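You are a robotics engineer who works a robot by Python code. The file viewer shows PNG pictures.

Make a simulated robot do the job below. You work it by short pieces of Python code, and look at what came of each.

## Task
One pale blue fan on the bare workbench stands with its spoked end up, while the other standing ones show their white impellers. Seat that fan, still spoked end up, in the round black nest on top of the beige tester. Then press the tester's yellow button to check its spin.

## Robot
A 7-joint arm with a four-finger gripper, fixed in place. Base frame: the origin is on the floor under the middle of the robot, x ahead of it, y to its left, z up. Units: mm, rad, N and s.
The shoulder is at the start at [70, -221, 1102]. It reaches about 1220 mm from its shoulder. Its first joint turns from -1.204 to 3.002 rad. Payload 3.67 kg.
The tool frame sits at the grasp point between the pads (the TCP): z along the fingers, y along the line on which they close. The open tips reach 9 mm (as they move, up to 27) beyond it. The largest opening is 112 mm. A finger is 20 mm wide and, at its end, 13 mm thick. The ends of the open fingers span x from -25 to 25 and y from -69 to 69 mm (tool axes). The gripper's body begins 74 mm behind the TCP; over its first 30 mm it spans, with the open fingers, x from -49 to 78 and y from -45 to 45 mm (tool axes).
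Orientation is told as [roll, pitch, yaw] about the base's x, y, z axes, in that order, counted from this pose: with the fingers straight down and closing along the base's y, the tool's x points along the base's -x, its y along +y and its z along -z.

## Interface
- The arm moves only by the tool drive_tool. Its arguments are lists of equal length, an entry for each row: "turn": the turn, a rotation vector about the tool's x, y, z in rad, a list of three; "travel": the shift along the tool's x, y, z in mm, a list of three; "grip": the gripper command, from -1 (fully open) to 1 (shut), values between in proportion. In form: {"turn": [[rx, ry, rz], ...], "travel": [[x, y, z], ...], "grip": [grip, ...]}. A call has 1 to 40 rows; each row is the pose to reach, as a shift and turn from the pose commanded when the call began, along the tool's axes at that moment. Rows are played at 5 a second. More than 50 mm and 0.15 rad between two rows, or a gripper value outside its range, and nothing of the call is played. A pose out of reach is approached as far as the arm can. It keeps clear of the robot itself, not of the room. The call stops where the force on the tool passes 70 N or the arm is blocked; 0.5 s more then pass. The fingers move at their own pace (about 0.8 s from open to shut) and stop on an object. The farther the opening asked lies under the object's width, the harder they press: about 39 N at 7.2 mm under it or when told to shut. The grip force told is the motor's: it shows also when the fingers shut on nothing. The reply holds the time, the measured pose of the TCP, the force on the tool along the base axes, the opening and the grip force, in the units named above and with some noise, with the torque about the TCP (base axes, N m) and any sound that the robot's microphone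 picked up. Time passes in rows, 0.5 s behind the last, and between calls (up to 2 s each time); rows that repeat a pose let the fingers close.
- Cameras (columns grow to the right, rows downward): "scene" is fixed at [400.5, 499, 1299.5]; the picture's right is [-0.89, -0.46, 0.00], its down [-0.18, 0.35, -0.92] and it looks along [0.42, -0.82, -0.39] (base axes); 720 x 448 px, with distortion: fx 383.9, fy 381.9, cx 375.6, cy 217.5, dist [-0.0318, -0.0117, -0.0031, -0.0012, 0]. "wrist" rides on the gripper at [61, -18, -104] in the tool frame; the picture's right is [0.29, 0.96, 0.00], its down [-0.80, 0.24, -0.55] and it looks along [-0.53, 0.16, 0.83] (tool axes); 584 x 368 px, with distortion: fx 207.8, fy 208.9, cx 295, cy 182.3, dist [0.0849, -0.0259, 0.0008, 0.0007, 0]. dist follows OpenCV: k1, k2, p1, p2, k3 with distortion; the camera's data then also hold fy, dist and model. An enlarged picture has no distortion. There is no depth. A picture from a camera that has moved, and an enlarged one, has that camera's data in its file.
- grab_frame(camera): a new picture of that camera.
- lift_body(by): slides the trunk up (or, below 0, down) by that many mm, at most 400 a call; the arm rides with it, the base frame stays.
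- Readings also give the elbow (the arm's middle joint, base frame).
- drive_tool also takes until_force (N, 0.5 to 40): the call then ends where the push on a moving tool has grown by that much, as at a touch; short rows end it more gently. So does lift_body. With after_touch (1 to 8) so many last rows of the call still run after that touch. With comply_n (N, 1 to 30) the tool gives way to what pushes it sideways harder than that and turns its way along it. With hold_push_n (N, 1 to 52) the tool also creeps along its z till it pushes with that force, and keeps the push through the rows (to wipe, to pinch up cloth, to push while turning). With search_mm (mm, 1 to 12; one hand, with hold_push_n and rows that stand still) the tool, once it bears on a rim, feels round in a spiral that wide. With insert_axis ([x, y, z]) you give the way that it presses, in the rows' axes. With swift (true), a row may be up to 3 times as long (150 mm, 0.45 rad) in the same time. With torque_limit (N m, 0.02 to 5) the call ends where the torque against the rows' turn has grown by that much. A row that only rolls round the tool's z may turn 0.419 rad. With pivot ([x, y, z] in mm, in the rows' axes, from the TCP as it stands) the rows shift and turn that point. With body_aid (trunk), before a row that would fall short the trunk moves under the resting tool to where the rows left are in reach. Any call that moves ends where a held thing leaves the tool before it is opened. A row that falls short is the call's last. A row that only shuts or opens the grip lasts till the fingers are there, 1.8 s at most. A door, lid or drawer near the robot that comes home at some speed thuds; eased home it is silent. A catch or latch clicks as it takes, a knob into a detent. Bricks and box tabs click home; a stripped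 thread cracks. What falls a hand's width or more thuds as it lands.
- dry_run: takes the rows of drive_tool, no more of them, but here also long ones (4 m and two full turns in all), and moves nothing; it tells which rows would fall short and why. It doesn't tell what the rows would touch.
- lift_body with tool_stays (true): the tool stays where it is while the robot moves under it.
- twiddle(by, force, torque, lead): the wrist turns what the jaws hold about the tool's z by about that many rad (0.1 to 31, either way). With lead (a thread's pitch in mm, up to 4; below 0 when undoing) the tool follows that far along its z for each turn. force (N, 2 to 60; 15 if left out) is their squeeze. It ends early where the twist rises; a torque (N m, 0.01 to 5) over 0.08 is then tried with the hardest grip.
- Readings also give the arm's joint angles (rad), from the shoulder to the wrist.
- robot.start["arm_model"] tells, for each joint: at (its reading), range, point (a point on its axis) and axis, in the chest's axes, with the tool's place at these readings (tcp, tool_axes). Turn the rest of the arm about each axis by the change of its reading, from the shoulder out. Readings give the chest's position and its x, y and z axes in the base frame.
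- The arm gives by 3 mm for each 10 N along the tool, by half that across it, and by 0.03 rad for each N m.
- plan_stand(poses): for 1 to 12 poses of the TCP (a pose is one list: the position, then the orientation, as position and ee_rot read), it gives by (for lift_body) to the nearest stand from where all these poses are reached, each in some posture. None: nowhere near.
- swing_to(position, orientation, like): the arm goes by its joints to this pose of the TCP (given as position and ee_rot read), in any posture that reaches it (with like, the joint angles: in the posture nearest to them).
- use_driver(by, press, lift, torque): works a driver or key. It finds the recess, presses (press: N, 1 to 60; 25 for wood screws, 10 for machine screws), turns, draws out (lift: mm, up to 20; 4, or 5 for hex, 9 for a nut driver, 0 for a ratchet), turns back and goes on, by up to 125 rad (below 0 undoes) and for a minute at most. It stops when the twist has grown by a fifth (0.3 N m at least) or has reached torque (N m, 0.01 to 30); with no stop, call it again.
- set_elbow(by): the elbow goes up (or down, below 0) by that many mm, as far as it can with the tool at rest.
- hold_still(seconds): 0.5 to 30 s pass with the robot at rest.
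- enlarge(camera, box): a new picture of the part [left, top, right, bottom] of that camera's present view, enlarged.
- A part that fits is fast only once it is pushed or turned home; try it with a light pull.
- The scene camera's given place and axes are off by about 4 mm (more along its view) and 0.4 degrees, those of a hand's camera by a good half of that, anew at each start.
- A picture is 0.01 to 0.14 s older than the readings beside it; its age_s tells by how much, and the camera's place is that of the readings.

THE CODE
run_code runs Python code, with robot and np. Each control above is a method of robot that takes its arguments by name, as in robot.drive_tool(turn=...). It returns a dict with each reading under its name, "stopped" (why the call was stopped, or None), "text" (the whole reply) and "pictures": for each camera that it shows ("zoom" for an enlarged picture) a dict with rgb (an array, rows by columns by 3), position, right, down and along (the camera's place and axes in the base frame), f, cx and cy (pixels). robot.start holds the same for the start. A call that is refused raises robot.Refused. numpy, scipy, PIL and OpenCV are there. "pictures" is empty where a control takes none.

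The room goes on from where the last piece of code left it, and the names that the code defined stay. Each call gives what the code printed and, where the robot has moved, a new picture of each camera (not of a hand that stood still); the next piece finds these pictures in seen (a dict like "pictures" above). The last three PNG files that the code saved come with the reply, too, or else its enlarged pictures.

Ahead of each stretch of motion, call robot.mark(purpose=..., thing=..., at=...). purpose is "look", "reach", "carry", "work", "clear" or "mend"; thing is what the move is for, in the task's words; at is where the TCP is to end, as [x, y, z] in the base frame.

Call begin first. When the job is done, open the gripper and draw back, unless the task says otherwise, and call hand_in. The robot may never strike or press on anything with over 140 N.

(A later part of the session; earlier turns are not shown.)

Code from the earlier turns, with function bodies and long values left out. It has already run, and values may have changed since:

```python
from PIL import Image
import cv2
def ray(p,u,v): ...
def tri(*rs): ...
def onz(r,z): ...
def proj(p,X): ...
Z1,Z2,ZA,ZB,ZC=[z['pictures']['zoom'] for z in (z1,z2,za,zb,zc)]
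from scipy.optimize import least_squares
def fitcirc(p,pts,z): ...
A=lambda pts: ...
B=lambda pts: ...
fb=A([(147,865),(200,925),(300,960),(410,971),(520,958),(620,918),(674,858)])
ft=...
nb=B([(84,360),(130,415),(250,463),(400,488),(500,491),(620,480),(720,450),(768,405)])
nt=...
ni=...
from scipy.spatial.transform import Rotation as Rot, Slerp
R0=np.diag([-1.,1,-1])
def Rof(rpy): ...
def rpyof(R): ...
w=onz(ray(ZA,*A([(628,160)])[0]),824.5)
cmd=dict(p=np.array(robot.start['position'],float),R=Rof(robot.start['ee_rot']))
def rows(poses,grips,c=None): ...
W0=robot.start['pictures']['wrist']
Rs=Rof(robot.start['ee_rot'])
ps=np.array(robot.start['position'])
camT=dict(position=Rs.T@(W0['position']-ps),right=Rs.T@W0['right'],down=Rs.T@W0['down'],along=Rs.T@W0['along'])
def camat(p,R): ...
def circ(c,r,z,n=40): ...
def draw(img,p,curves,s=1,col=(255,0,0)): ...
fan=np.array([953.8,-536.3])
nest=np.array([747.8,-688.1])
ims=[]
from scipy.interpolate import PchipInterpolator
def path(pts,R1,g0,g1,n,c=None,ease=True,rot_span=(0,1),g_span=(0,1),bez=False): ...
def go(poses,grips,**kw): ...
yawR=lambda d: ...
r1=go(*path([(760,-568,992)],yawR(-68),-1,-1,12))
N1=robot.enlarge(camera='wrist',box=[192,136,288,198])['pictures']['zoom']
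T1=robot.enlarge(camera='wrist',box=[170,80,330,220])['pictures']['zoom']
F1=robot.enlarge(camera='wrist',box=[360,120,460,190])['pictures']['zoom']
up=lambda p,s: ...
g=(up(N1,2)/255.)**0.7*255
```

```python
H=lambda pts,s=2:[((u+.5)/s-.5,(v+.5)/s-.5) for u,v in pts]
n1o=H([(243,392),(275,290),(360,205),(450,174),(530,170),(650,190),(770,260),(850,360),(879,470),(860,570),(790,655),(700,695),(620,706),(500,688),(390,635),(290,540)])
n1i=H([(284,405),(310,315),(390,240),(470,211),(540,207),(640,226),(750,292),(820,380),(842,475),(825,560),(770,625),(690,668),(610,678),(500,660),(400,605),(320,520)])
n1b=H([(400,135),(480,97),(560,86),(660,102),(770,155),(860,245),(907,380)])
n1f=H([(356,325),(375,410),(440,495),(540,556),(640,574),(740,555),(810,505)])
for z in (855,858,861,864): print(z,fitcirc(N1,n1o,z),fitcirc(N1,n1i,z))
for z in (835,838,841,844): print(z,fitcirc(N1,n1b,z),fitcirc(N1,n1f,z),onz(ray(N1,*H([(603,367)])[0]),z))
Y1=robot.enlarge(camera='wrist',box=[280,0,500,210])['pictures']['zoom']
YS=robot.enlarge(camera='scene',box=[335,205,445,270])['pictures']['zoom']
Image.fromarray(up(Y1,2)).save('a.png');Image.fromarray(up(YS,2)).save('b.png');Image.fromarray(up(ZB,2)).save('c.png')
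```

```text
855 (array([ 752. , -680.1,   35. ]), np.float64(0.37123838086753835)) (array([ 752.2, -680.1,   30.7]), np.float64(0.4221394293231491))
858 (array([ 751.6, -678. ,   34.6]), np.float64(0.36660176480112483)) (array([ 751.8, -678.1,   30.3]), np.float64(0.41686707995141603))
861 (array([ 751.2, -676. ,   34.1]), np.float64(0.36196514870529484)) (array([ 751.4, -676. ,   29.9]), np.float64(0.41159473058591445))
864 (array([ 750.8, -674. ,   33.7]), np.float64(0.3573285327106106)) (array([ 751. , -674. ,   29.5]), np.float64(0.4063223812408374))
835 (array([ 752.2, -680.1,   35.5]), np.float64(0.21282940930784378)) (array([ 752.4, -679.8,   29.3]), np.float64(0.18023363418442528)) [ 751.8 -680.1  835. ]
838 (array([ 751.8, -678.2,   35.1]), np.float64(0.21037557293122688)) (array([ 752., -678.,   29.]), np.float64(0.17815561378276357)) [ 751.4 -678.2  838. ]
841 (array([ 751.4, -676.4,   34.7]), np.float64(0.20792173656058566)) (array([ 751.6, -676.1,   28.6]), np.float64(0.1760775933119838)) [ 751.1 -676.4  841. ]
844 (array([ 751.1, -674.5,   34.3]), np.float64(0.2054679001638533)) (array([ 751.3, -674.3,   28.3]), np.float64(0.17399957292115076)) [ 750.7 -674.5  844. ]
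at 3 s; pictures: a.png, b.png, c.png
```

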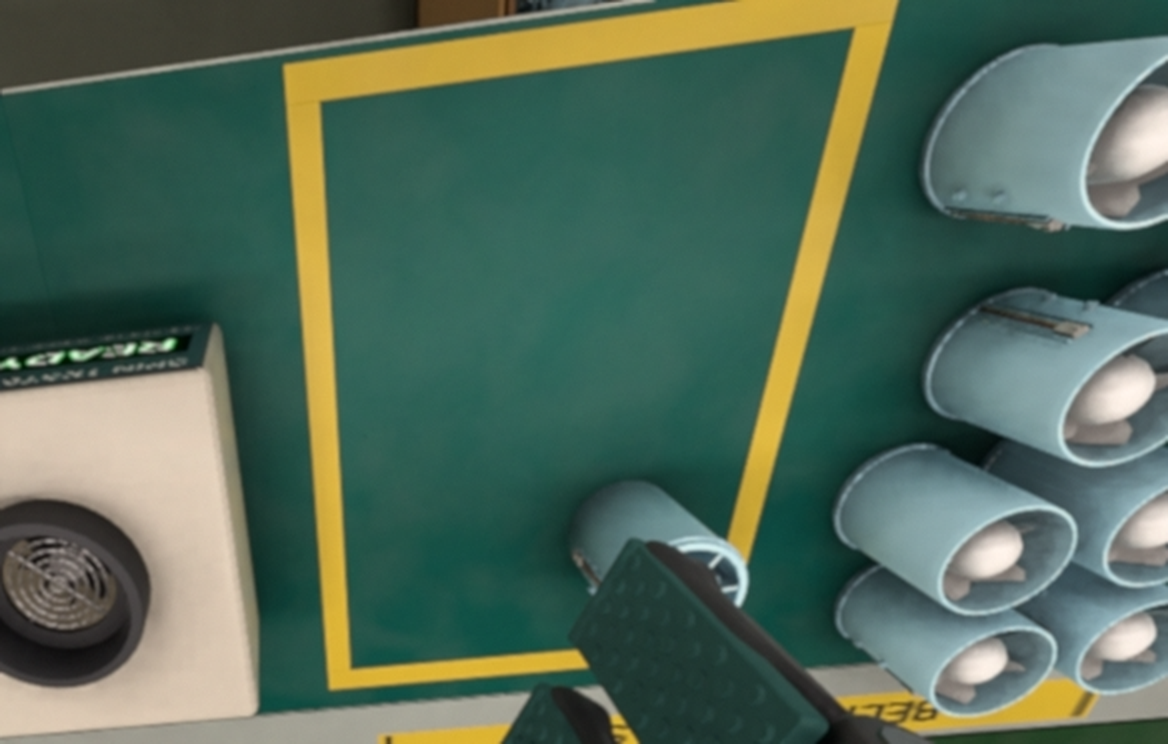

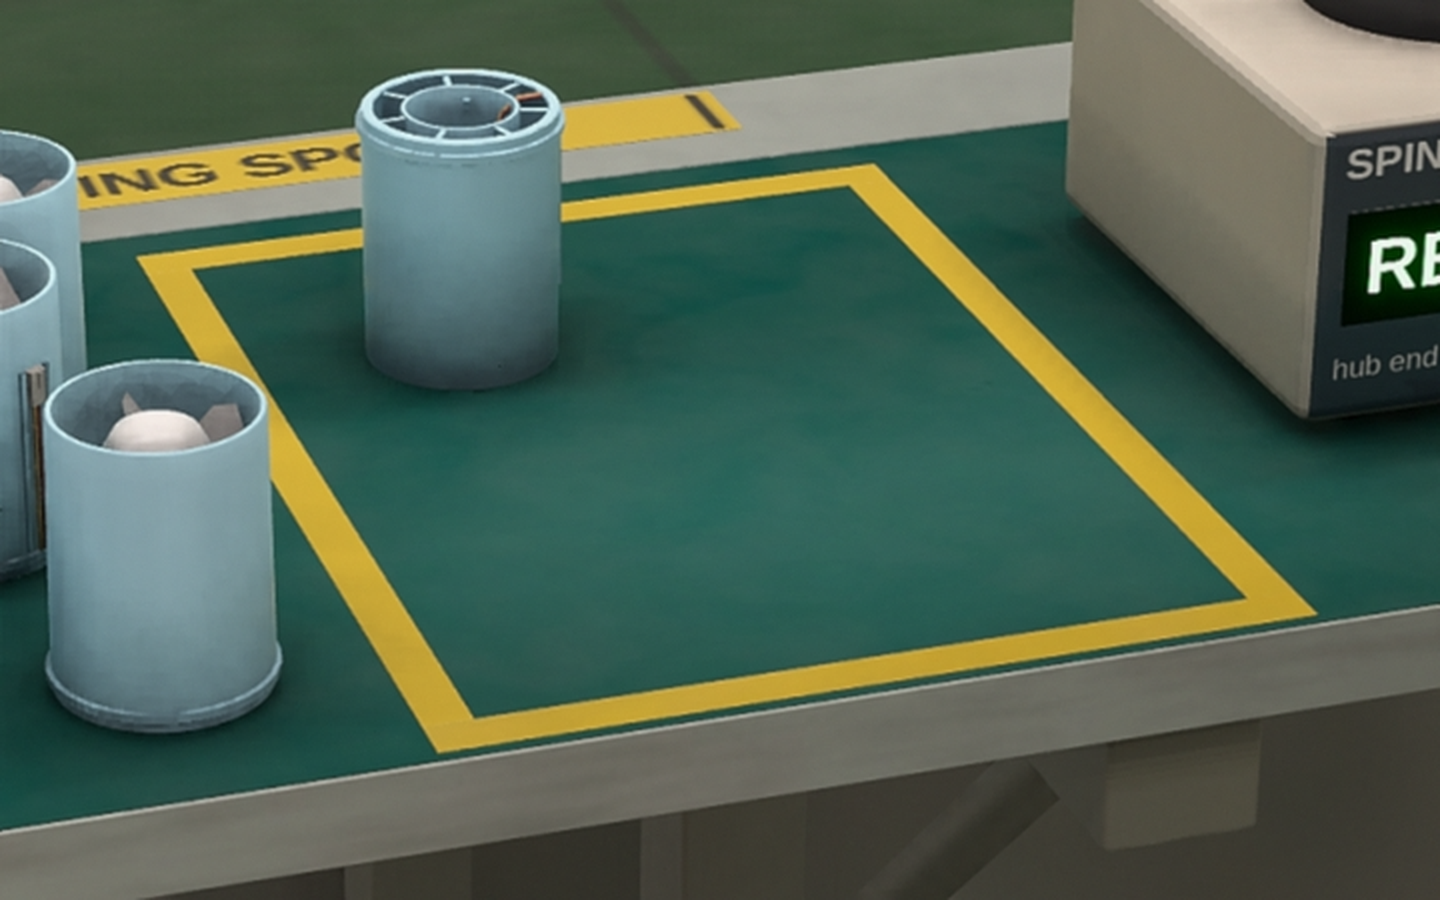

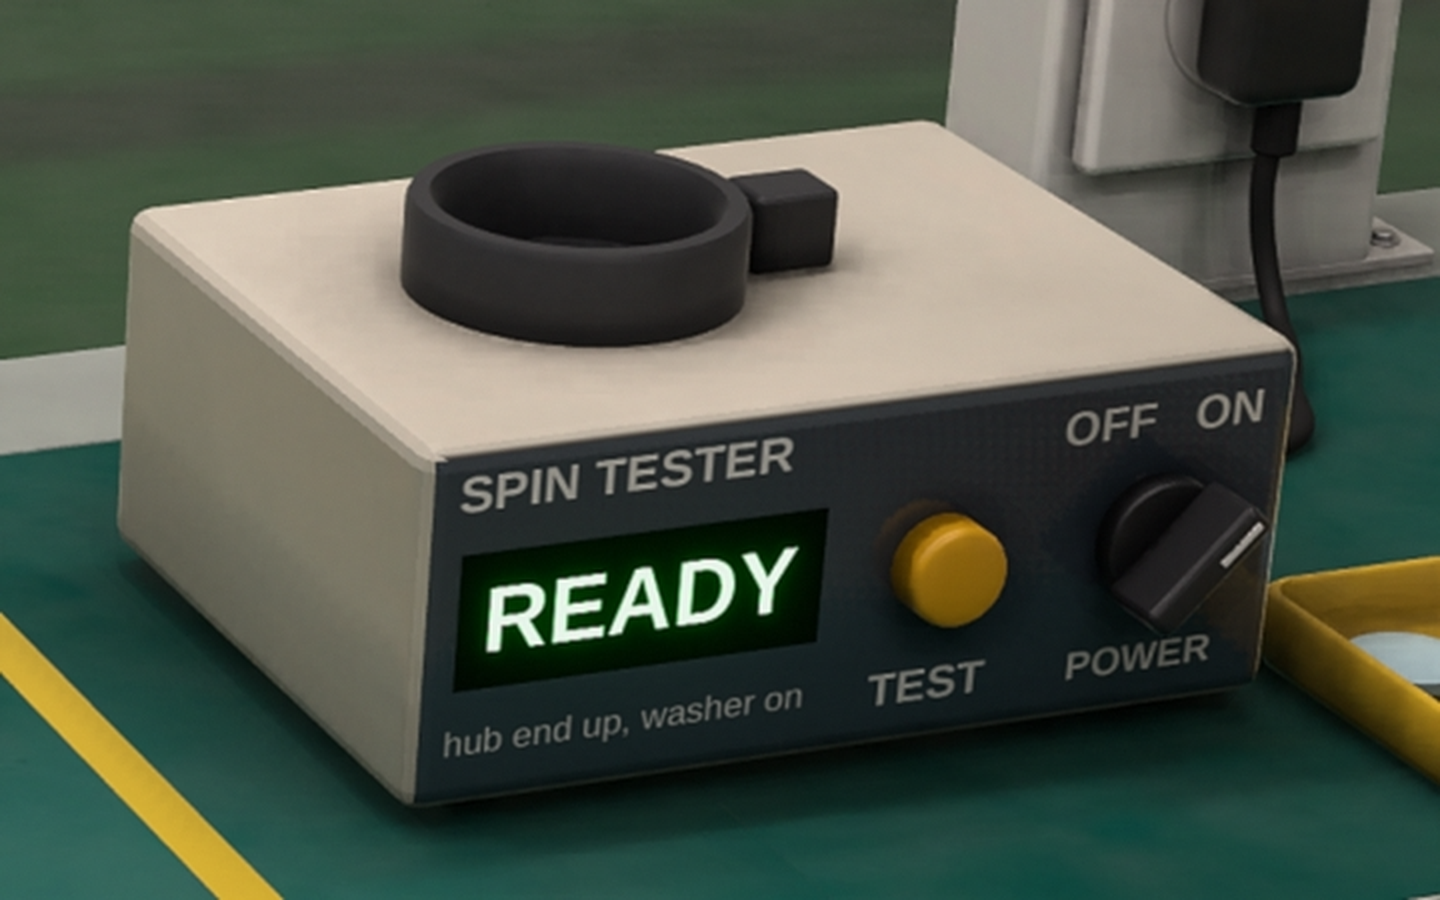

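```python
views={'s':None,'w0':(ps,Rs),'w1':(np.array(r1['position']),Rof(r1['ee_rot']))}
# point observations: name -> list of (view, picture, uv)
obs={
 'yFRo':[('s',YS,H([(1318,613)])[0]),('w1',Y1,H([(283,65)])[0]),('w0',ZC,H([(826,449)])[0])],
 'yFRi':[('s',YS,H([(1245,598)])[0]),('w1',Y1,H([(321,101)])[0]),('w0',ZC,H([(815,473)])[0])],
 'yFLi':[('s',YS,H([(474,719)])[0]),('w1',Y1,H([(853,28)])[0])],
 'yBRo':[('s',YS,H([(875,164)])[0]),('w1',T1,H([(932,612)])[0])],
 'yBRi':[('s',YS,H([(850,185)])[0]),('w1',T1,H([(964,580)])[0])],
 'tFL':[('s',ZB,H([(438,461)])[0]),('w1',T1,H([(747,142)])[0]),('w0',ZC,H([(620,592)])[0])],
 'tFR':[('s',ZB,H([(1291,350)])[0]),('w0',ZC,H([(308,265)])[0])],
 'bFL':[('s',ZB,H([(415,803)])[0]),('w1',T1,H([(762,73)])[0])],
 'bFR':[('s',ZB,H([(1254,679)])[0]),('w0',ZC,H([(379,162)])[0])],
 'btn':[('s',ZB,H([(960,577)])[0]),('w0',ZC,H([(492,350)])[0])],
 'knobw':[('s',ZB,H([(1242,545)])[0]),('w0',ZC,H([(431,240)])[0])],
}
# circles: (centre name, z name, r name, view, picture, points)
f1b=H([(303,365),(320,295),(365,238),(430,200),(495,188),(550,202)])
circs=[('nest','zn','rno','s',ZB,nt),('nest','zn','rni','s',ZB,ni),('nest','zt','rnb','s',ZB,nb),
       ('nest','zn','rno','w1',N1,n1o),('nest','zn','rni','w1',N1,n1i),('nest','zt','rnb','w1',N1,n1b),
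       ('fan','zb','rfb','s',ZA,fb),('fan','zf','rft','s',ZA,ft),('fan','zb','rfb','w1',F1,f1b)]
init=dict(nest=[751,-678],fan=[955,-533],zn=[860],zt=[840],zb=[759],zf=[826],rno=[35],rni=[30],rnb=[35],rfb=[24.5],rft=[25])
def adjust():
    P={'sb':np.zeros(6),'wb':np.zeros(6)}
    for v in views:
        if v!='s': P['e'+v]=np.zeros(6)
    for k,o in obs.items(): P[k]=tri(*[ray(p,*uv) for v,p,uv in o])[0]
    for k,x in init.items(): P[k]=np.array(x,float)
    keys=list(P); idx=np.cumsum([0]+[len(P[k]) for k in keys])
    un=lambda x:{k:x[idx[i]:idx[i+1]] for i,k in enumerate(keys)}
    def fix(Q,v,r):
        o,d=r
        if v=='s': return o+Q['sb'][:3],Rot.from_rotvec(Q['sb'][3:]/1000).apply(d)
        p,R=views[v]; e=Q['e'+v]
        o=o+R@Q['wb'][:3]; d=Rot.from_rotvec(R@Q['wb'][3:]/1000).apply(d)
        E=Rot.from_rotvec(e[3:]/1000)
        return p+e[:3]+E.apply(o-p),E.apply(d)
    RO={k:[(v,ray(p,*uv)) for v,p,uv in o] for k,o in obs.items()}
    RC=[(c,z,rn,v,(np.array(p['position']),np.array([ray(p,*q)[1] for q in pts]))) for c,z,rn,v,p,pts in circs]
    def res(x):
        Q=un(x); out=[Q['sb']/[4,4,4,6,6,6],Q['wb']/[2,2,2,4,4,4]]
        for v in views:
            if v!='s': out.append(Q['e'+v]/[.5,.5,.5,1.5,1.5,1.5])
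        for k,o in RO.items():
            for v,r in o:
                oo,d=fix(Q,v,r); out.append(np.cross(Q[k]-oo,d)/(0.8 if v=='w0' else 0.5))
            if k[0]=='y': out.append((Q[k][2]-Q['zb']-0.3)/0.3)
        for c,z,rn,v,r in RC:
            oo,d=fix(Q,v,r); X=oo+d*((Q[z][0]-oo[2])/d[:,2])[:,None]
            out.append((np.linalg.norm(X[:,:2]-Q[c],axis=1)-Q[rn])/(1.0 if v=='s' else 0.6))
        return np.concatenate(out)
    r=least_squares(res,np.concatenate([P[k] for k in keys]),loss='soft_l1')
    sd=un(np.sqrt(np.diag(np.linalg.inv(r.jac.T@r.jac))))
    Q=un(r.x)
    for k in keys: print(k,Q[k],'+-',sd[k])
    print('rms',np.sqrt(np.mean(r.fun**2)),np.abs(r.fun).max())
    return Q,fix
Q,fix=adjust()
```

```text
sb [ 0.6  0.6 -2.1  3.8  0.8  4.4] +- [3.2 3.8 3.1 2.  2.2 2.5]
wb [-0.7  0.1 -0.5  1.1  1.4 -0. ] +- [1.4 1.3 2.  2.8 2.7 2.7]
ew0 [ 0.   0.  -0.  -0.   0.   0.2] +- [0.5 0.5 0.5 1.5 1.5 1.4]
ew1 [-0.  -0.   0.   0.1  0.2 -0.2] +- [0.5 0.5 0.5 1.5 1.5 1.4]
yFRo [ 714.9 -496.9  750.2] +- [1.2 1.3 2.4]
yFRi [ 732.6 -496.5  750.2] +- [1.2 1.3 2.4]
yFLi [ 865.  -363.6  750.1] +- [1.6 1.7 2.4]
yBRo [ 915.2 -696.4  750.1] +- [1.5 1.5 2.4]
yBRi [ 914.6 -677.9  750.2] +- [1.5 1.5 2.4]
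tFL [ 747.4 -581.6  832.3] +- [1.1 1.2 2.4]
tFR [ 609.9 -718.6  832.8] +- [1.1 1.3 2.5]
bFL [ 747.2 -581.1  757.4] +- [1.2 1.3 2.5]
bFR [ 609.3 -718.9  758.1] +- [1.2 1.3 2.6]
btn [ 659.5 -657.5  795.6] +- [1.2 1.3 2.5]
knobw [ 609.2 -685.6  801.8] +- [1.1 1.2 2.5]
nest [ 752.1 -680.7] +- [1.1 1.2]
fan [ 959.9 -533.7] +- [1.6 1.5]
zn [855.] +- [2.4]
zt [835.5] +- [2.4]
zb [749.9] +- [2.4]
zf [817.8] +- [2.3]
rno [35.1] +- [0.2]
rni [30.7] +- [0.2]
rnb [35.7] +- [0.4]
rfb [24.2] +- [0.5]
rft [25.3] +- [0.3]
rms 0.3248337292430452 0.977097229307553
at 3 s; pictures: none, as the robot has not moved
```

```python
fan=Q['fan'].copy(); nest=Q['nest'].copy()
gop=lambda w: 1-2*w/112
r2=go(*path([(900,-544,965),(fan[0],fan[1],935),(fan[0],fan[1],862)],yawR(-82),-1,gop(84),10,bez=True,rot_span=(0,.8),g_span=(.2,.9)))
W2=r2['pictures'].get('wrist')
```

```text
time_s: 5.6
position: [958.4, -535.7, 862.2]
ee_rot: [0.005, 0.004, -1.438]
wrist_force: [0.4, 0.2, 0.0]
moment: [-0.02, -0.02, -0.03]
opening: 84.0
gripper_force: 0.1
joint angles: [1.852, 0.061, -0.785, 0.843, 0.792, -1.232, 0.791]
elbow: [573.6, -276.5, 1220.1]
joints allow a turn about the tool's z of: [2.269, -4.189]
trunk travel left (down, up): [-550.0, 290.0]
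chest position: [0.0, 0.0, 1101.4]
chest axes: [[1.0, 0.0, -0.0001], [0.0, 1.0, 0.0005], [0.0001, -0.0005, 1.0]]
at 6 s; pictures: scene, wrist
```

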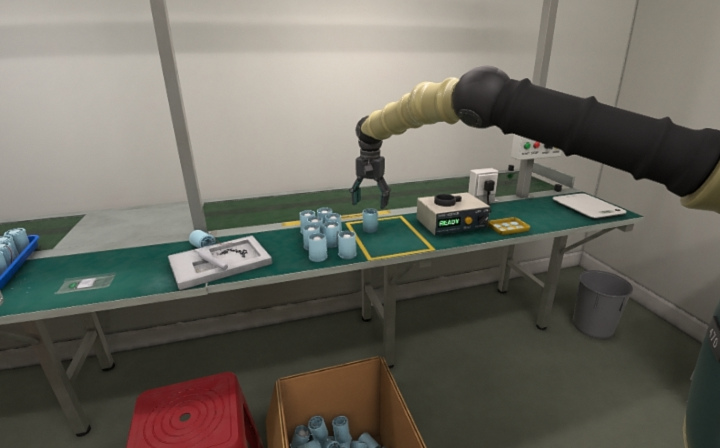

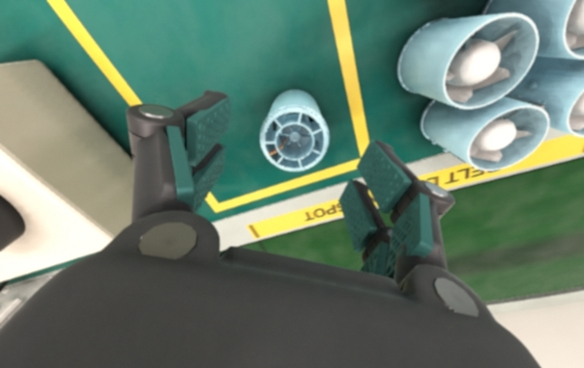

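```python
e=robot.enlarge(camera='wrist',box=[240,80,350,180]); F2=e['pictures']['zoom']; print(e['text'])
Y2=robot.enlarge(camera='wrist',box=[180,120,400,260])['pictures']['zoom']
S2=robot.enlarge(camera='scene',box=[320,150,420,245])['pictures']['zoom']
print(F2['position'],camat(np.array(r2['position']),Rof(r2['ee_rot']))['position'])
Image.fromarray(draw(up(F2,2),F2,[circ(fan,24.3,750),circ(fan,25.3,818)],2)).save('a.png')
Image.fromarray(up(Y2,2)).save('b.png');Image.fromarray(up(S2,2)).save('c.png')
```

```text
3.81 times; it has an f, cx and cy of its own
[ 932.9 -477.2  965.2] [ 933.  -477.2  965.3]
at 6 s; pictures: a.png, b.png, c.png
```

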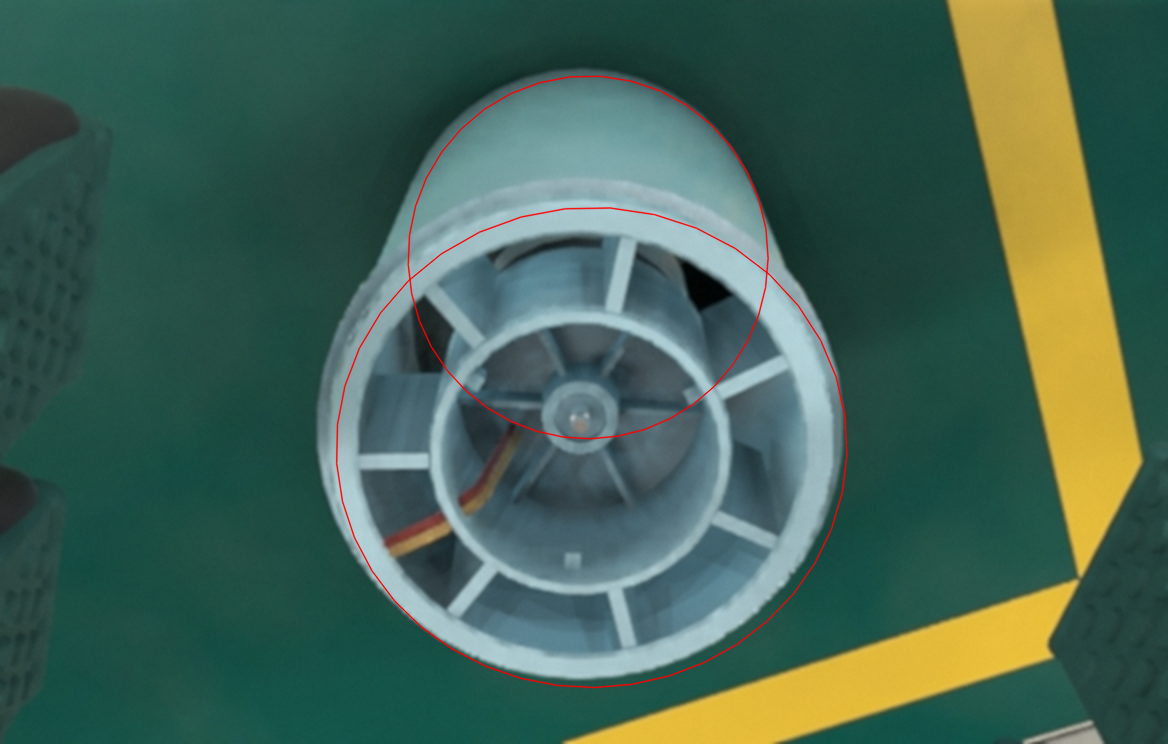

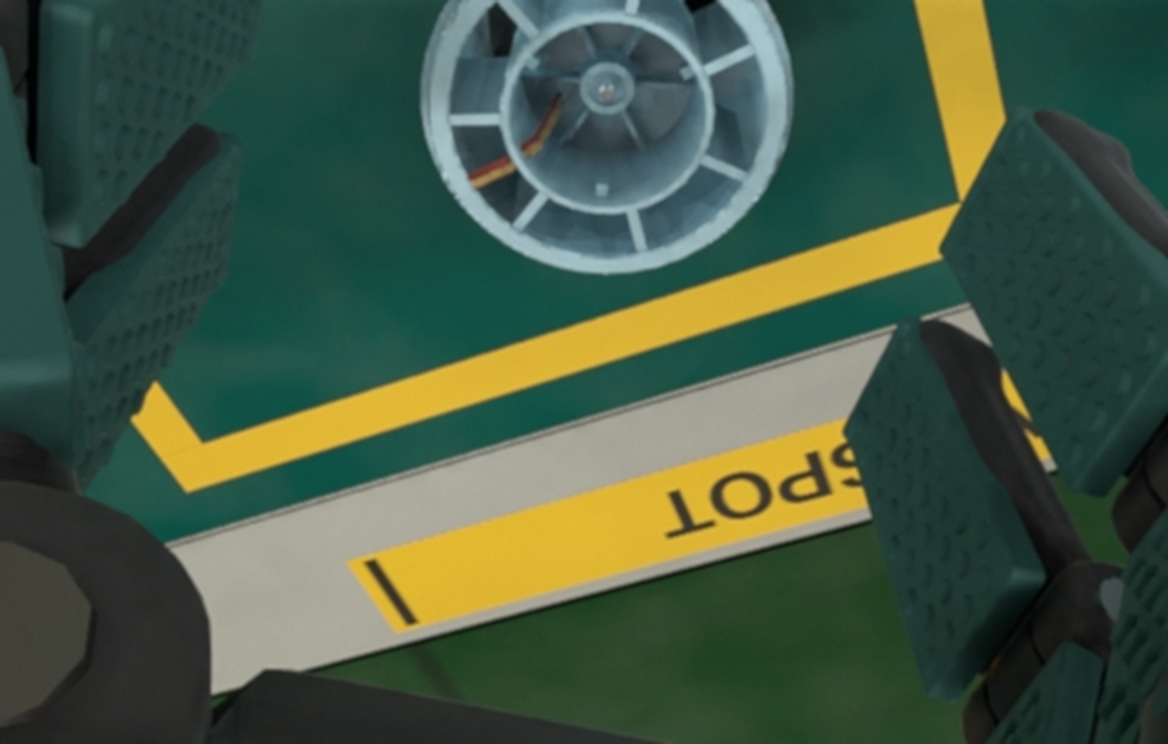

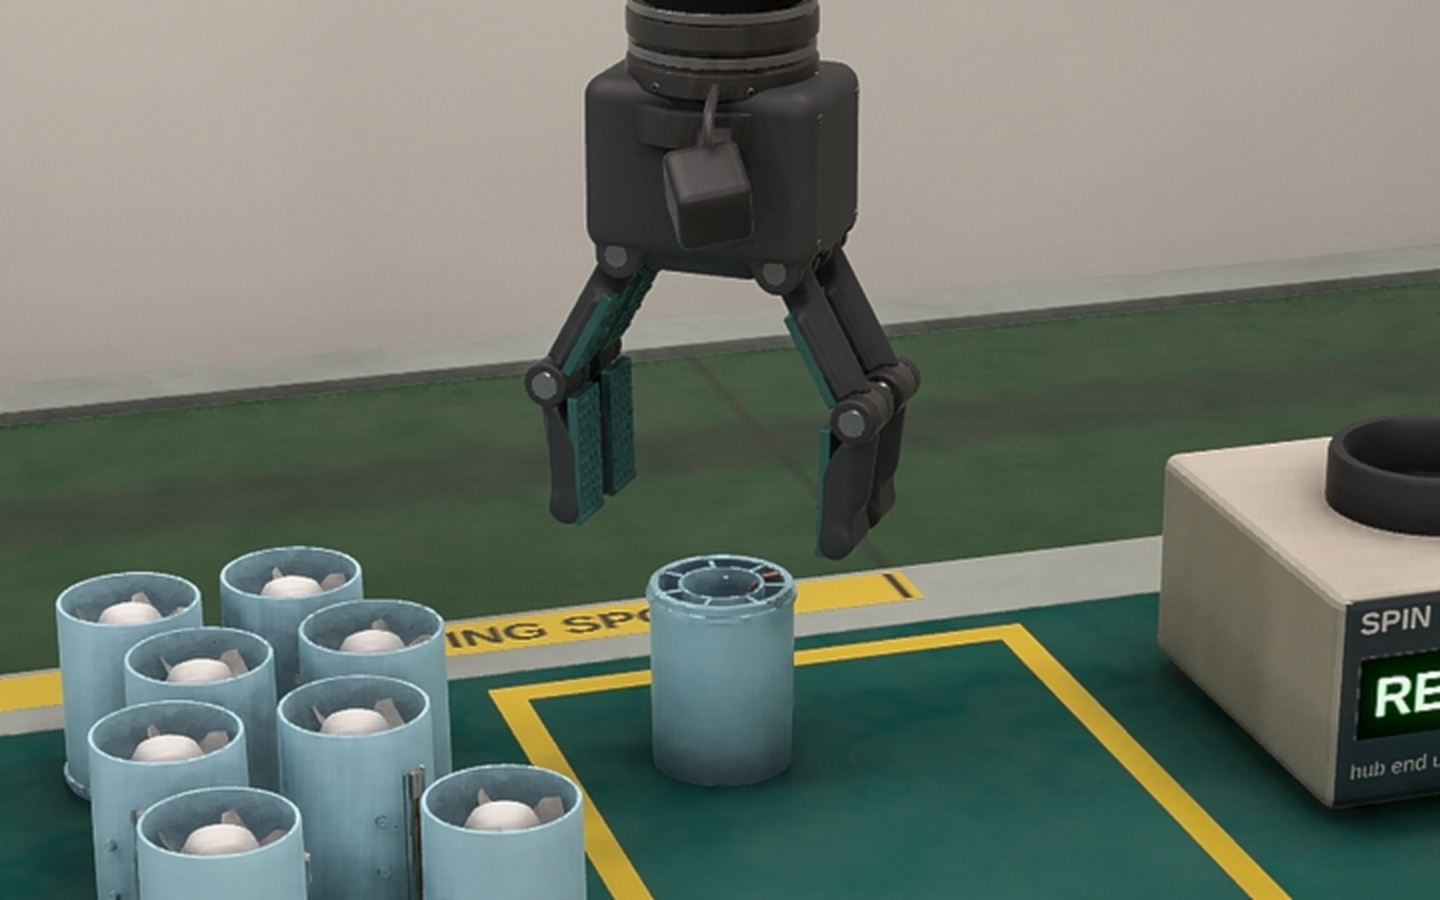

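```python
views['w2']=(np.array(r2['position']),Rof(r2['ee_rot']))
obs['yBRo'].append(('w2',Y2,H([(188,493)])[0])); obs['yBRi'].append(('w2',Y2,H([(203,442)])[0]))
obs['tape']=[('w2',Y2,H([(346,562)])[0]),('s',YS,H([(742,127)])[0])]
f2h=H([(436,450),(478,357),(580,315),(680,350),(725,440),(690,540),(585,587),(480,548)])
f2i=H([(358,450),(420,300),(580,234),(740,295),(807,440),(750,583),(590,654),(430,597)])
f2b=H([(430,160),(490,95),(583,68),(680,98),(735,155)])
fh=A([(248,197),(300,152),(405,134),(510,152),(563,197),(510,237),(405,253),(300,238)])
circs+= [('fan','zf','rh','w2',F2,f2h),('fan','zf','rfi','w2',F2,f2i),('fan','zb','rfb','w2',F2,f2b),('fan','zf','rh','s',ZA,fh)]
init.update(rh=[14.5],rfi=[22])
Q,fix=adjust()
w=onz(ray(F2,*H([(388,550)])[0]),817); print('wire dir',np.degrees(np.arctan2(*(w[:2]-Q['fan'])[::-1])))
```

```text
sb [ 0.5 -0.6 -3.3  3.   1.   4.9] +- [3.1 3.2 3.1 1.9 2.1 2.3]
wb [-0.3  0.7 -0.7  3.   0.5 -0.1] +- [1.3 1.2 2.1 2.5 2.2 2.4]
ew0 [-0.   0.1 -0.   0.   0.1  0.3] +- [0.5 0.5 0.5 1.5 1.4 1.5]
ew1 [-0.1 -0.1  0.   0.   0.3  0. ] +- [0.4 0.4 0.5 1.4 1.4 1.3]
ew2 [ 0.1  0.   0.  -0.2  0.1 -0.3] +- [0.5 0.5 0.5 1.4 1.5 1.5]
yFRo [ 714.7 -496.9  750.5] +- [1.1 1.2 2.3]
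yFRi [ 732.3 -496.5  750.5] +- [1.1 1.2 2.3]
yFLi [ 864.5 -363.8  750.4] +- [1.4 1.4 2.3]
yBRo [ 915.  -696.3  750.4] +- [1.1 1.2 2.3]
yBRi [ 914.5 -677.9  750.5] +- [1.1 1.2 2.3]
tFL [ 747.3 -581.4  832.6] +- [1.  1.1 2.3]
tFR [ 610.  -718.6  833.1] +- [1.1 1.2 2.4]
bFL [ 747.  -581.1  757.8] +- [1.  1.2 2.4]
bFR [ 609.4 -719.1  758.4] +- [1.1 1.3 2.5]
btn [ 659.6 -657.5  796. ] +- [1.1 1.2 2.4]
knobw [ 609.3 -685.6  802.1] +- [1.1 1.2 2.4]
tape [ 959.  -702.6  750.7] +- [1.2 1.8 2.6]
nest [ 752.1 -680.6] +- [0.9 1.1]
fan [ 959.2 -533.6] +- [1.2 1.2]
zn [855.2] +- [2.3]
zt [835.8] +- [2.3]
zb [750.2] +- [2.3]
zf [818.] +- [2.3]
rno [35.1] +- [0.2]
rni [30.7] +- [0.2]
rnb [35.7] +- [0.3]
rfb [24.2] +- [0.3]
rft [25.3] +- [0.3]
rh [14.4] +- [0.2]
rfi [22.2] +- [0.3]
rms 0.31793012103288176 0.9887512679879862
wire dir -129.90960404904132
at 6 s; pictures: none, as the robot has not moved
```

```python
fan=Q['fan'].copy(); nest=Q['nest'].copy()
P,G=path([(fan[0]+.7,fan[1]+1,805)],yawR(-82),gop(84),gop(72),5)
P+= [P[-1]]*4; G+=[gop(60),gop(50),gop(44),gop(44)]
r3=go(P,G)
```

```text
time_s: 8.1
position: [958.4, -534.5, 805.4]
ee_rot: [0.001, 0.002, -1.428]
wrist_force: [-0.8, 0.7, 1.3]
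mean force: [-0.23, 0.42, 0.8]
moment: [0.02, -0.01, 0.0]
opening: 49.7
gripper_force: 24.9
joint angles: [1.785, 0.066, -0.777, 0.827, 0.819, -1.185, 0.778]
elbow: [582.0, -281.5, 1183.1]
joints allow a turn about the tool's z of: [2.269, -4.189]
trunk travel left (down, up): [-550.0, 290.0]
chest position: [0.0, 0.0, 1100.8]
chest axes: [[1.0, 0.0, -0.0002], [0.0, 1.0, 0.0004], [0.0002, -0.0004, 1.0]]
at 8 s; pictures: scene, wrist
```

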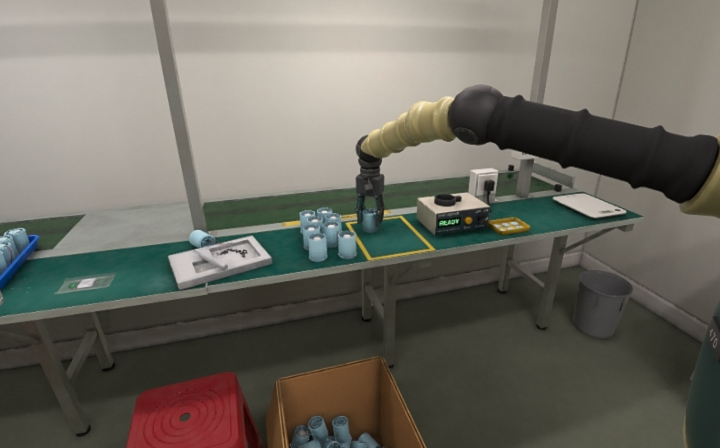

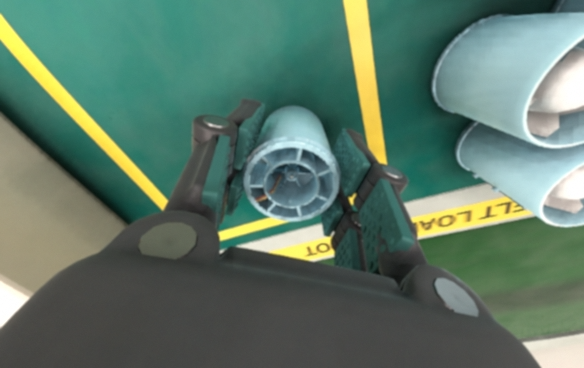

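```python
F3=robot.enlarge(camera='wrist',box=[215,90,375,235])['pictures']['zoom']
S3=robot.enlarge(camera='scene',box=[335,180,410,245])['pictures']['zoom']
Image.fromarray(draw(up(F3,2),F3,[circ(fan,24.2,750.2),circ(fan,22.2,818),circ(fan,14.4,818)],2)).save('a.png')
Image.fromarray(up(S3,2)).save('b.png')
```

```text
at 8 s; pictures: a.png, b.png
```

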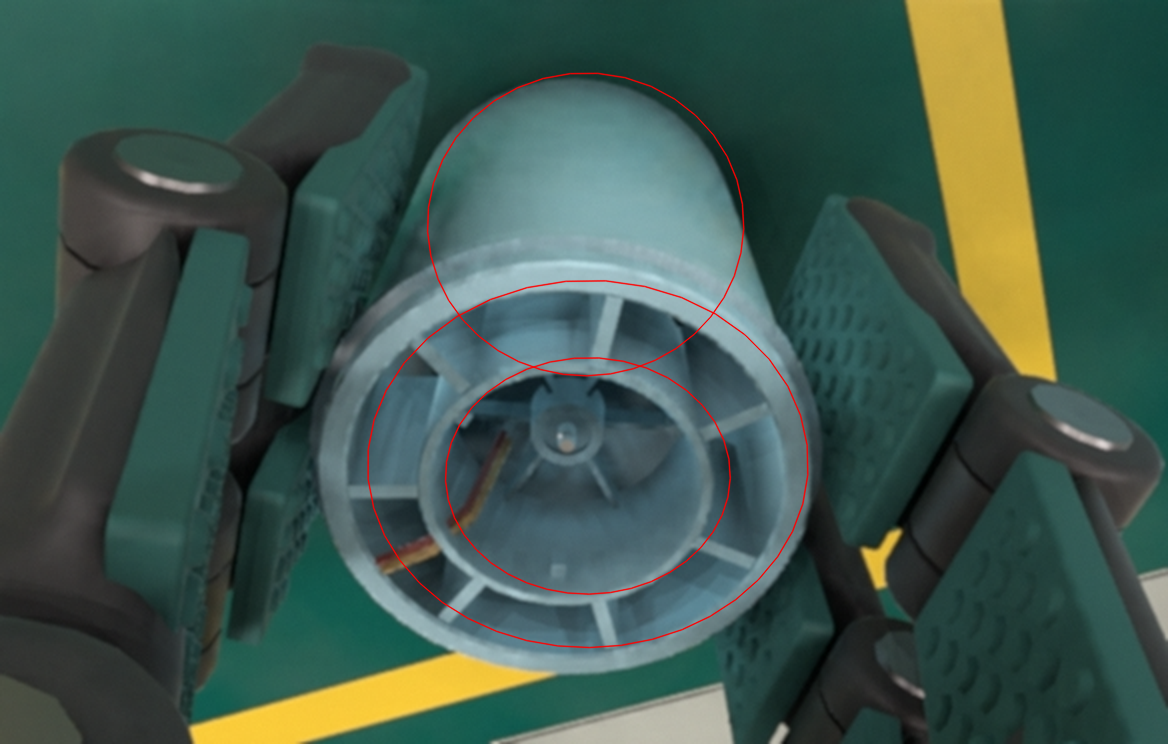

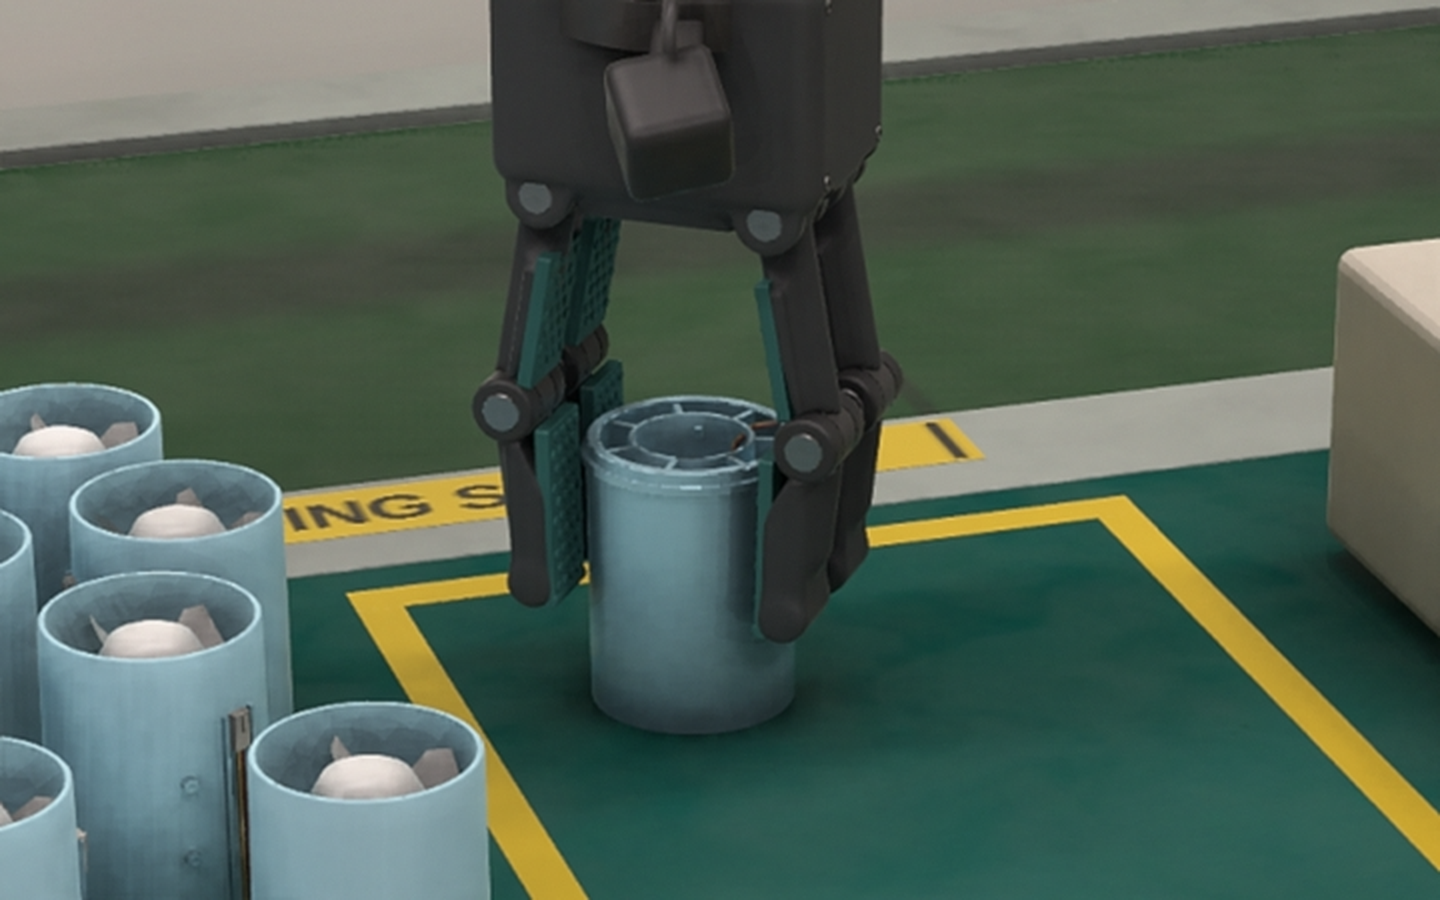

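```python
p0=cmd['p']
P,G=path([(p0[0],p0[1],925),(915,-565,960),(nest[0]+.7,nest[1]+1,985),(nest[0]+.7,nest[1]+1,924)],yawR(-82),gop(44),gop(44),16,bez=True)
for p,R in P:
    print(p,'fan bottom',round(p[2]-55),'to nest',round(np.linalg.norm(p[:2]-nest)))
    d=np.linalg.norm(p[:2]-nest); assert d>140 or p[2]-55>866
robot.mark(purpose='carry',thing='pale blue fan with its spoked end up',at=[752,-681,891])
r4=go(P,G)
```

```text
[ 959.8 -532.7  815.5] fan bottom 760 to nest 255
[ 959.  -533.2  830.7] fan bottom 776 to nest 254
[ 956.7 -534.9  849.8] fan bottom 795 to nest 251
[ 951.5 -538.6  871.6] fan bottom 817 to nest 245
[ 941.8 -545.5  894. ] fan bottom 839 to nest 233
[ 926.8 -556.2  914.4] fan bottom 859 to nest 214
[ 907.4 -570.   930.7] fan bottom 876 to nest 191
[ 885.4 -585.7  942.7] fan bottom 888 to nest 164
[ 862.2 -602.1  950.9] fan bottom 896 to nest 135
[ 839.  -618.6  955.8] fan bottom 901 to nest 107
[ 816.6 -634.4  957.7] fan bottom 903 to nest 79
[ 795.9 -649.1  956.7] fan bottom 902 to nest 54
[ 777.6 -662.   952.6] fan bottom 898 to nest 32
[ 763.2 -672.3  945. ] fan bottom 890 to nest 14
[ 754.7 -678.2  934.1] fan bottom 879 to nest 4
[ 752.8 -679.6  924. ] fan bottom 869 to nest 1
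time_s: 12.4
position: [751.6, -680.3, 924.8]
ee_rot: [0.001, 0.002, -1.428]
wrist_force: [-0.4, -0.4, -1.1]
moment: [0.0, 0.0, -0.04]
opening: 49.7
gripper_force: 25.7
joint angles: [2.129, 0.126, -0.867, 1.363, 0.759, -1.073, 0.368]
elbow: [520.0, -311.9, 1351.7]
joints allow a turn about the tool's z of: [2.793, -4.363]
trunk travel left (down, up): [-550.0, 290.0]
chest position: [0.2, -1.0, 1101.2]
chest axes: [[1.0, 0.0, -0.0003], [0.0, 1.0, 0.0006], [0.0003, -0.0006, 1.0]]
at 12 s; pictures: scene, wrist
```

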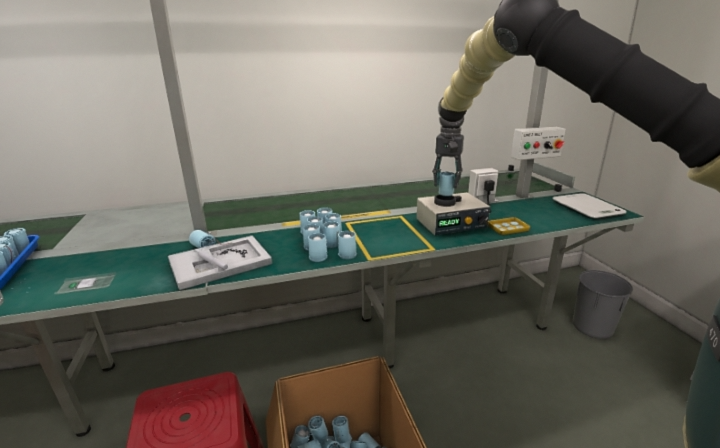

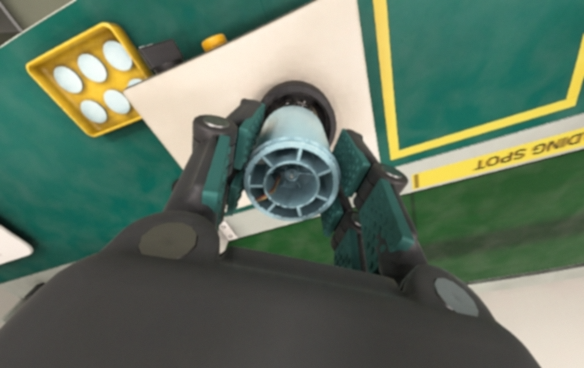

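```python
F4=robot.enlarge(camera='wrist',box=[225,65,365,175])['pictures']['zoom']
S4=robot.enlarge(camera='scene',box=[412,160,482,215])['pictures']['zoom']
B4=robot.enlarge(camera='wrist',box=[120,10,260,100])['pictures']['zoom']
p4=np.array(r4['position'])
Image.fromarray(draw(up(F4,2),F4,[circ(nest,35.1,855.2),circ(nest,30.7,855.2),circ(p4,24.2,p4[2]-55.2)],2)).save('a.png')
Image.fromarray(up(S4,2)).save('b.png');Image.fromarray(up(B4,2)).save('c.png')
```

```text
at 12 s; pictures: a.png, b.png, c.png
```

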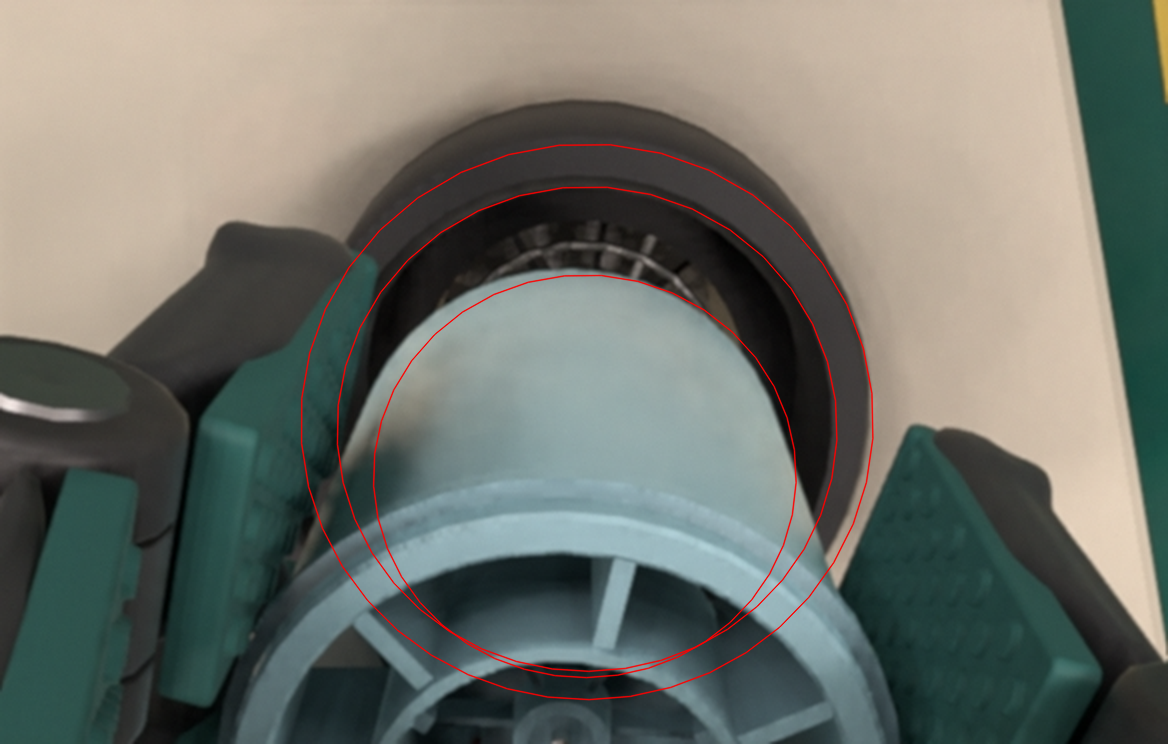

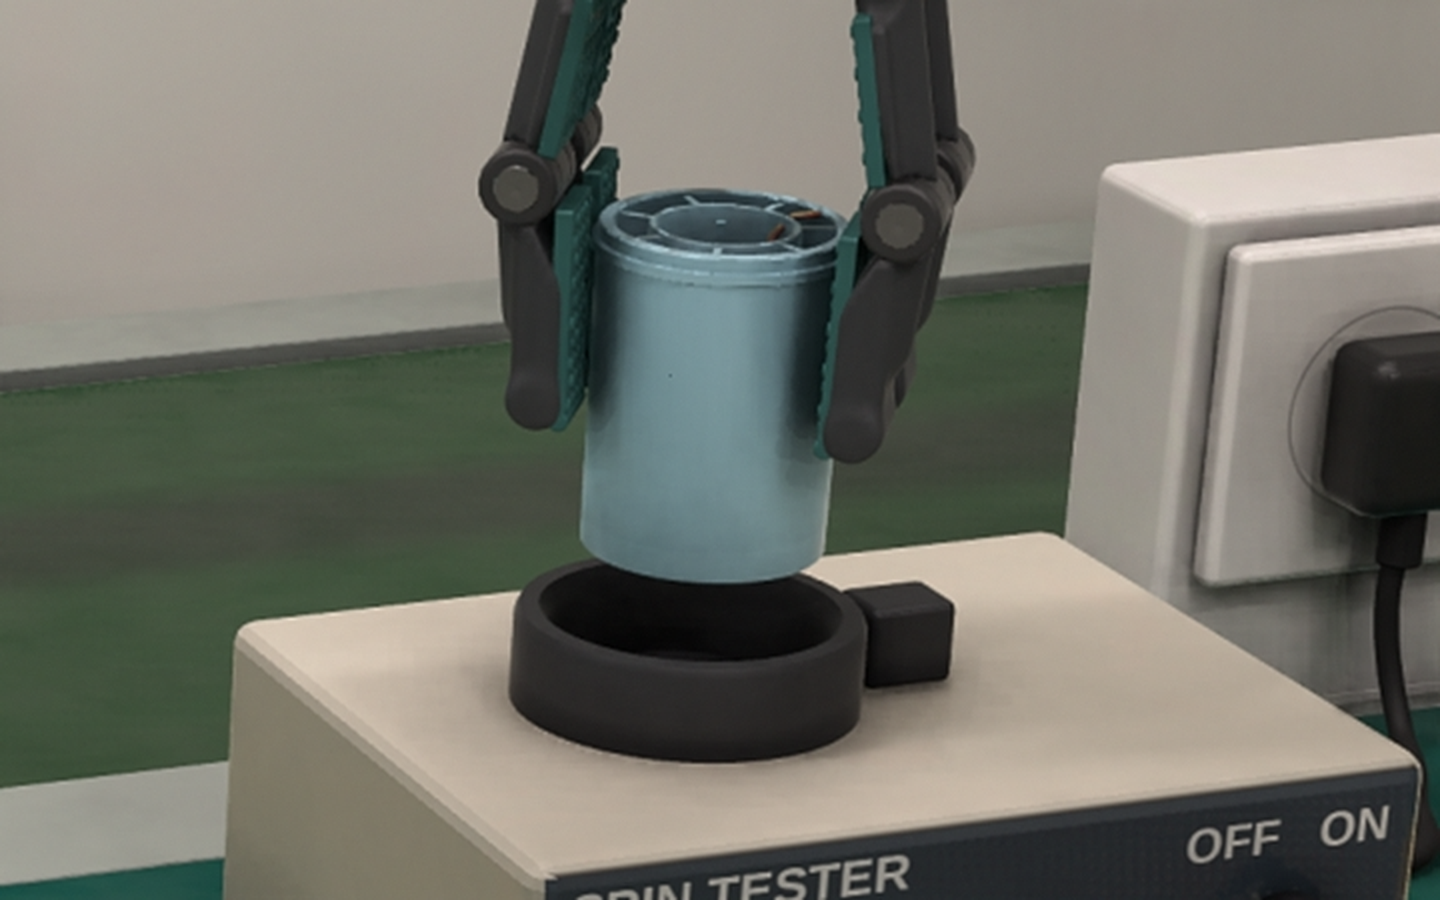

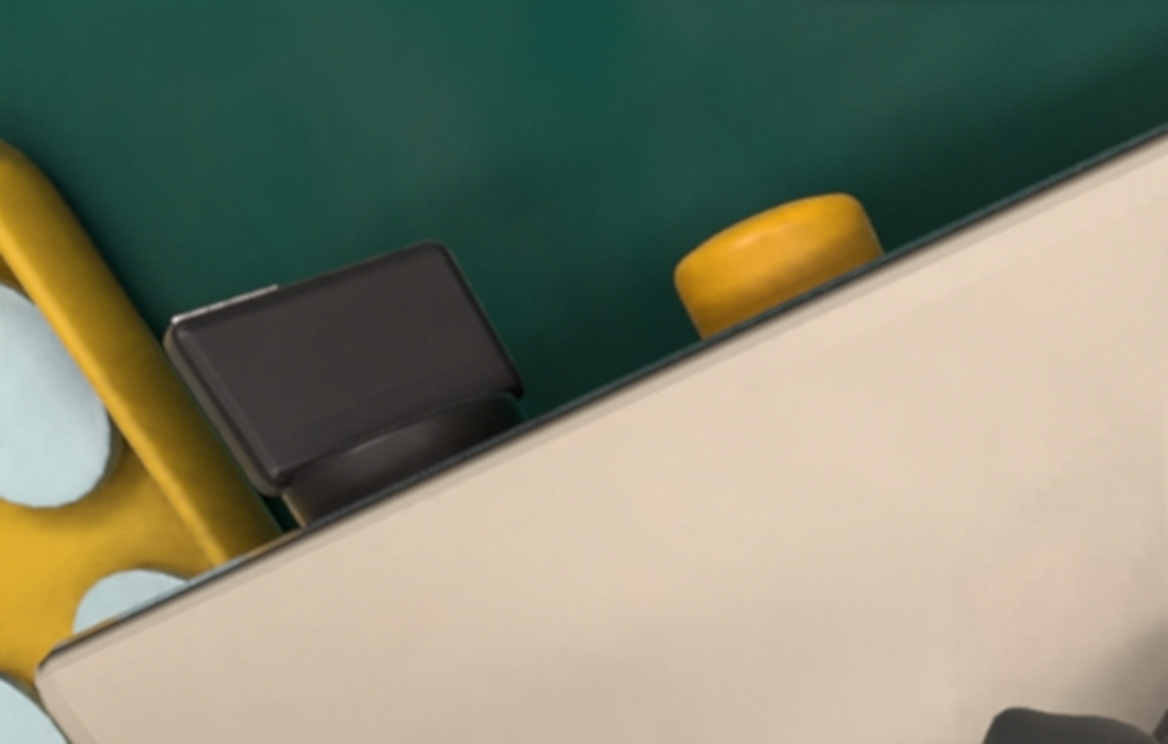

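```python
R=cmd['R']; p0=cmd['p'].copy()
zs=[919,914,909,904,900,897,895,893,891.5,890,888.5,887,885.5]
P=[(np.array([p0[0]+1.5*min(1,(i+1)/2),p0[1]+0.5*min(1,(i+1)/2),z]),R) for i,z in enumerate(zs)]
r5=go(P,[gop(44)]*len(P),until_force=4)
```

```text
time_s: 15.6
position: [753.9, -681.4, 890.5]
ee_rot: [0.001, 0.002, -1.428]
wrist_force: [-0.3, -0.8, 1.9]
moment: [-0.02, -0.03, 0.02]
opening: 49.7
gripper_force: 25.1
joint angles: [2.089, 0.134, -0.852, 1.363, 0.789, -1.038, 0.356]
elbow: [526.0, -316.3, 1333.0]
joints allow a turn about the tool's z of: [2.793, -4.363]
trunk travel left (down, up): [-550.0, 290.0]
chest position: [0.1, -0.8, 1101.0]
chest axes: [[1.0, 0.0, -0.0002], [0.0, 1.0, 0.0005], [0.0002, -0.0005, 1.0]]
stopped in row 13: the force on the tool changed by as much as was asked; the commanded pose now lies on the row's line, as far along as the tool got
at 16 s; pictures: scene, wrist
```

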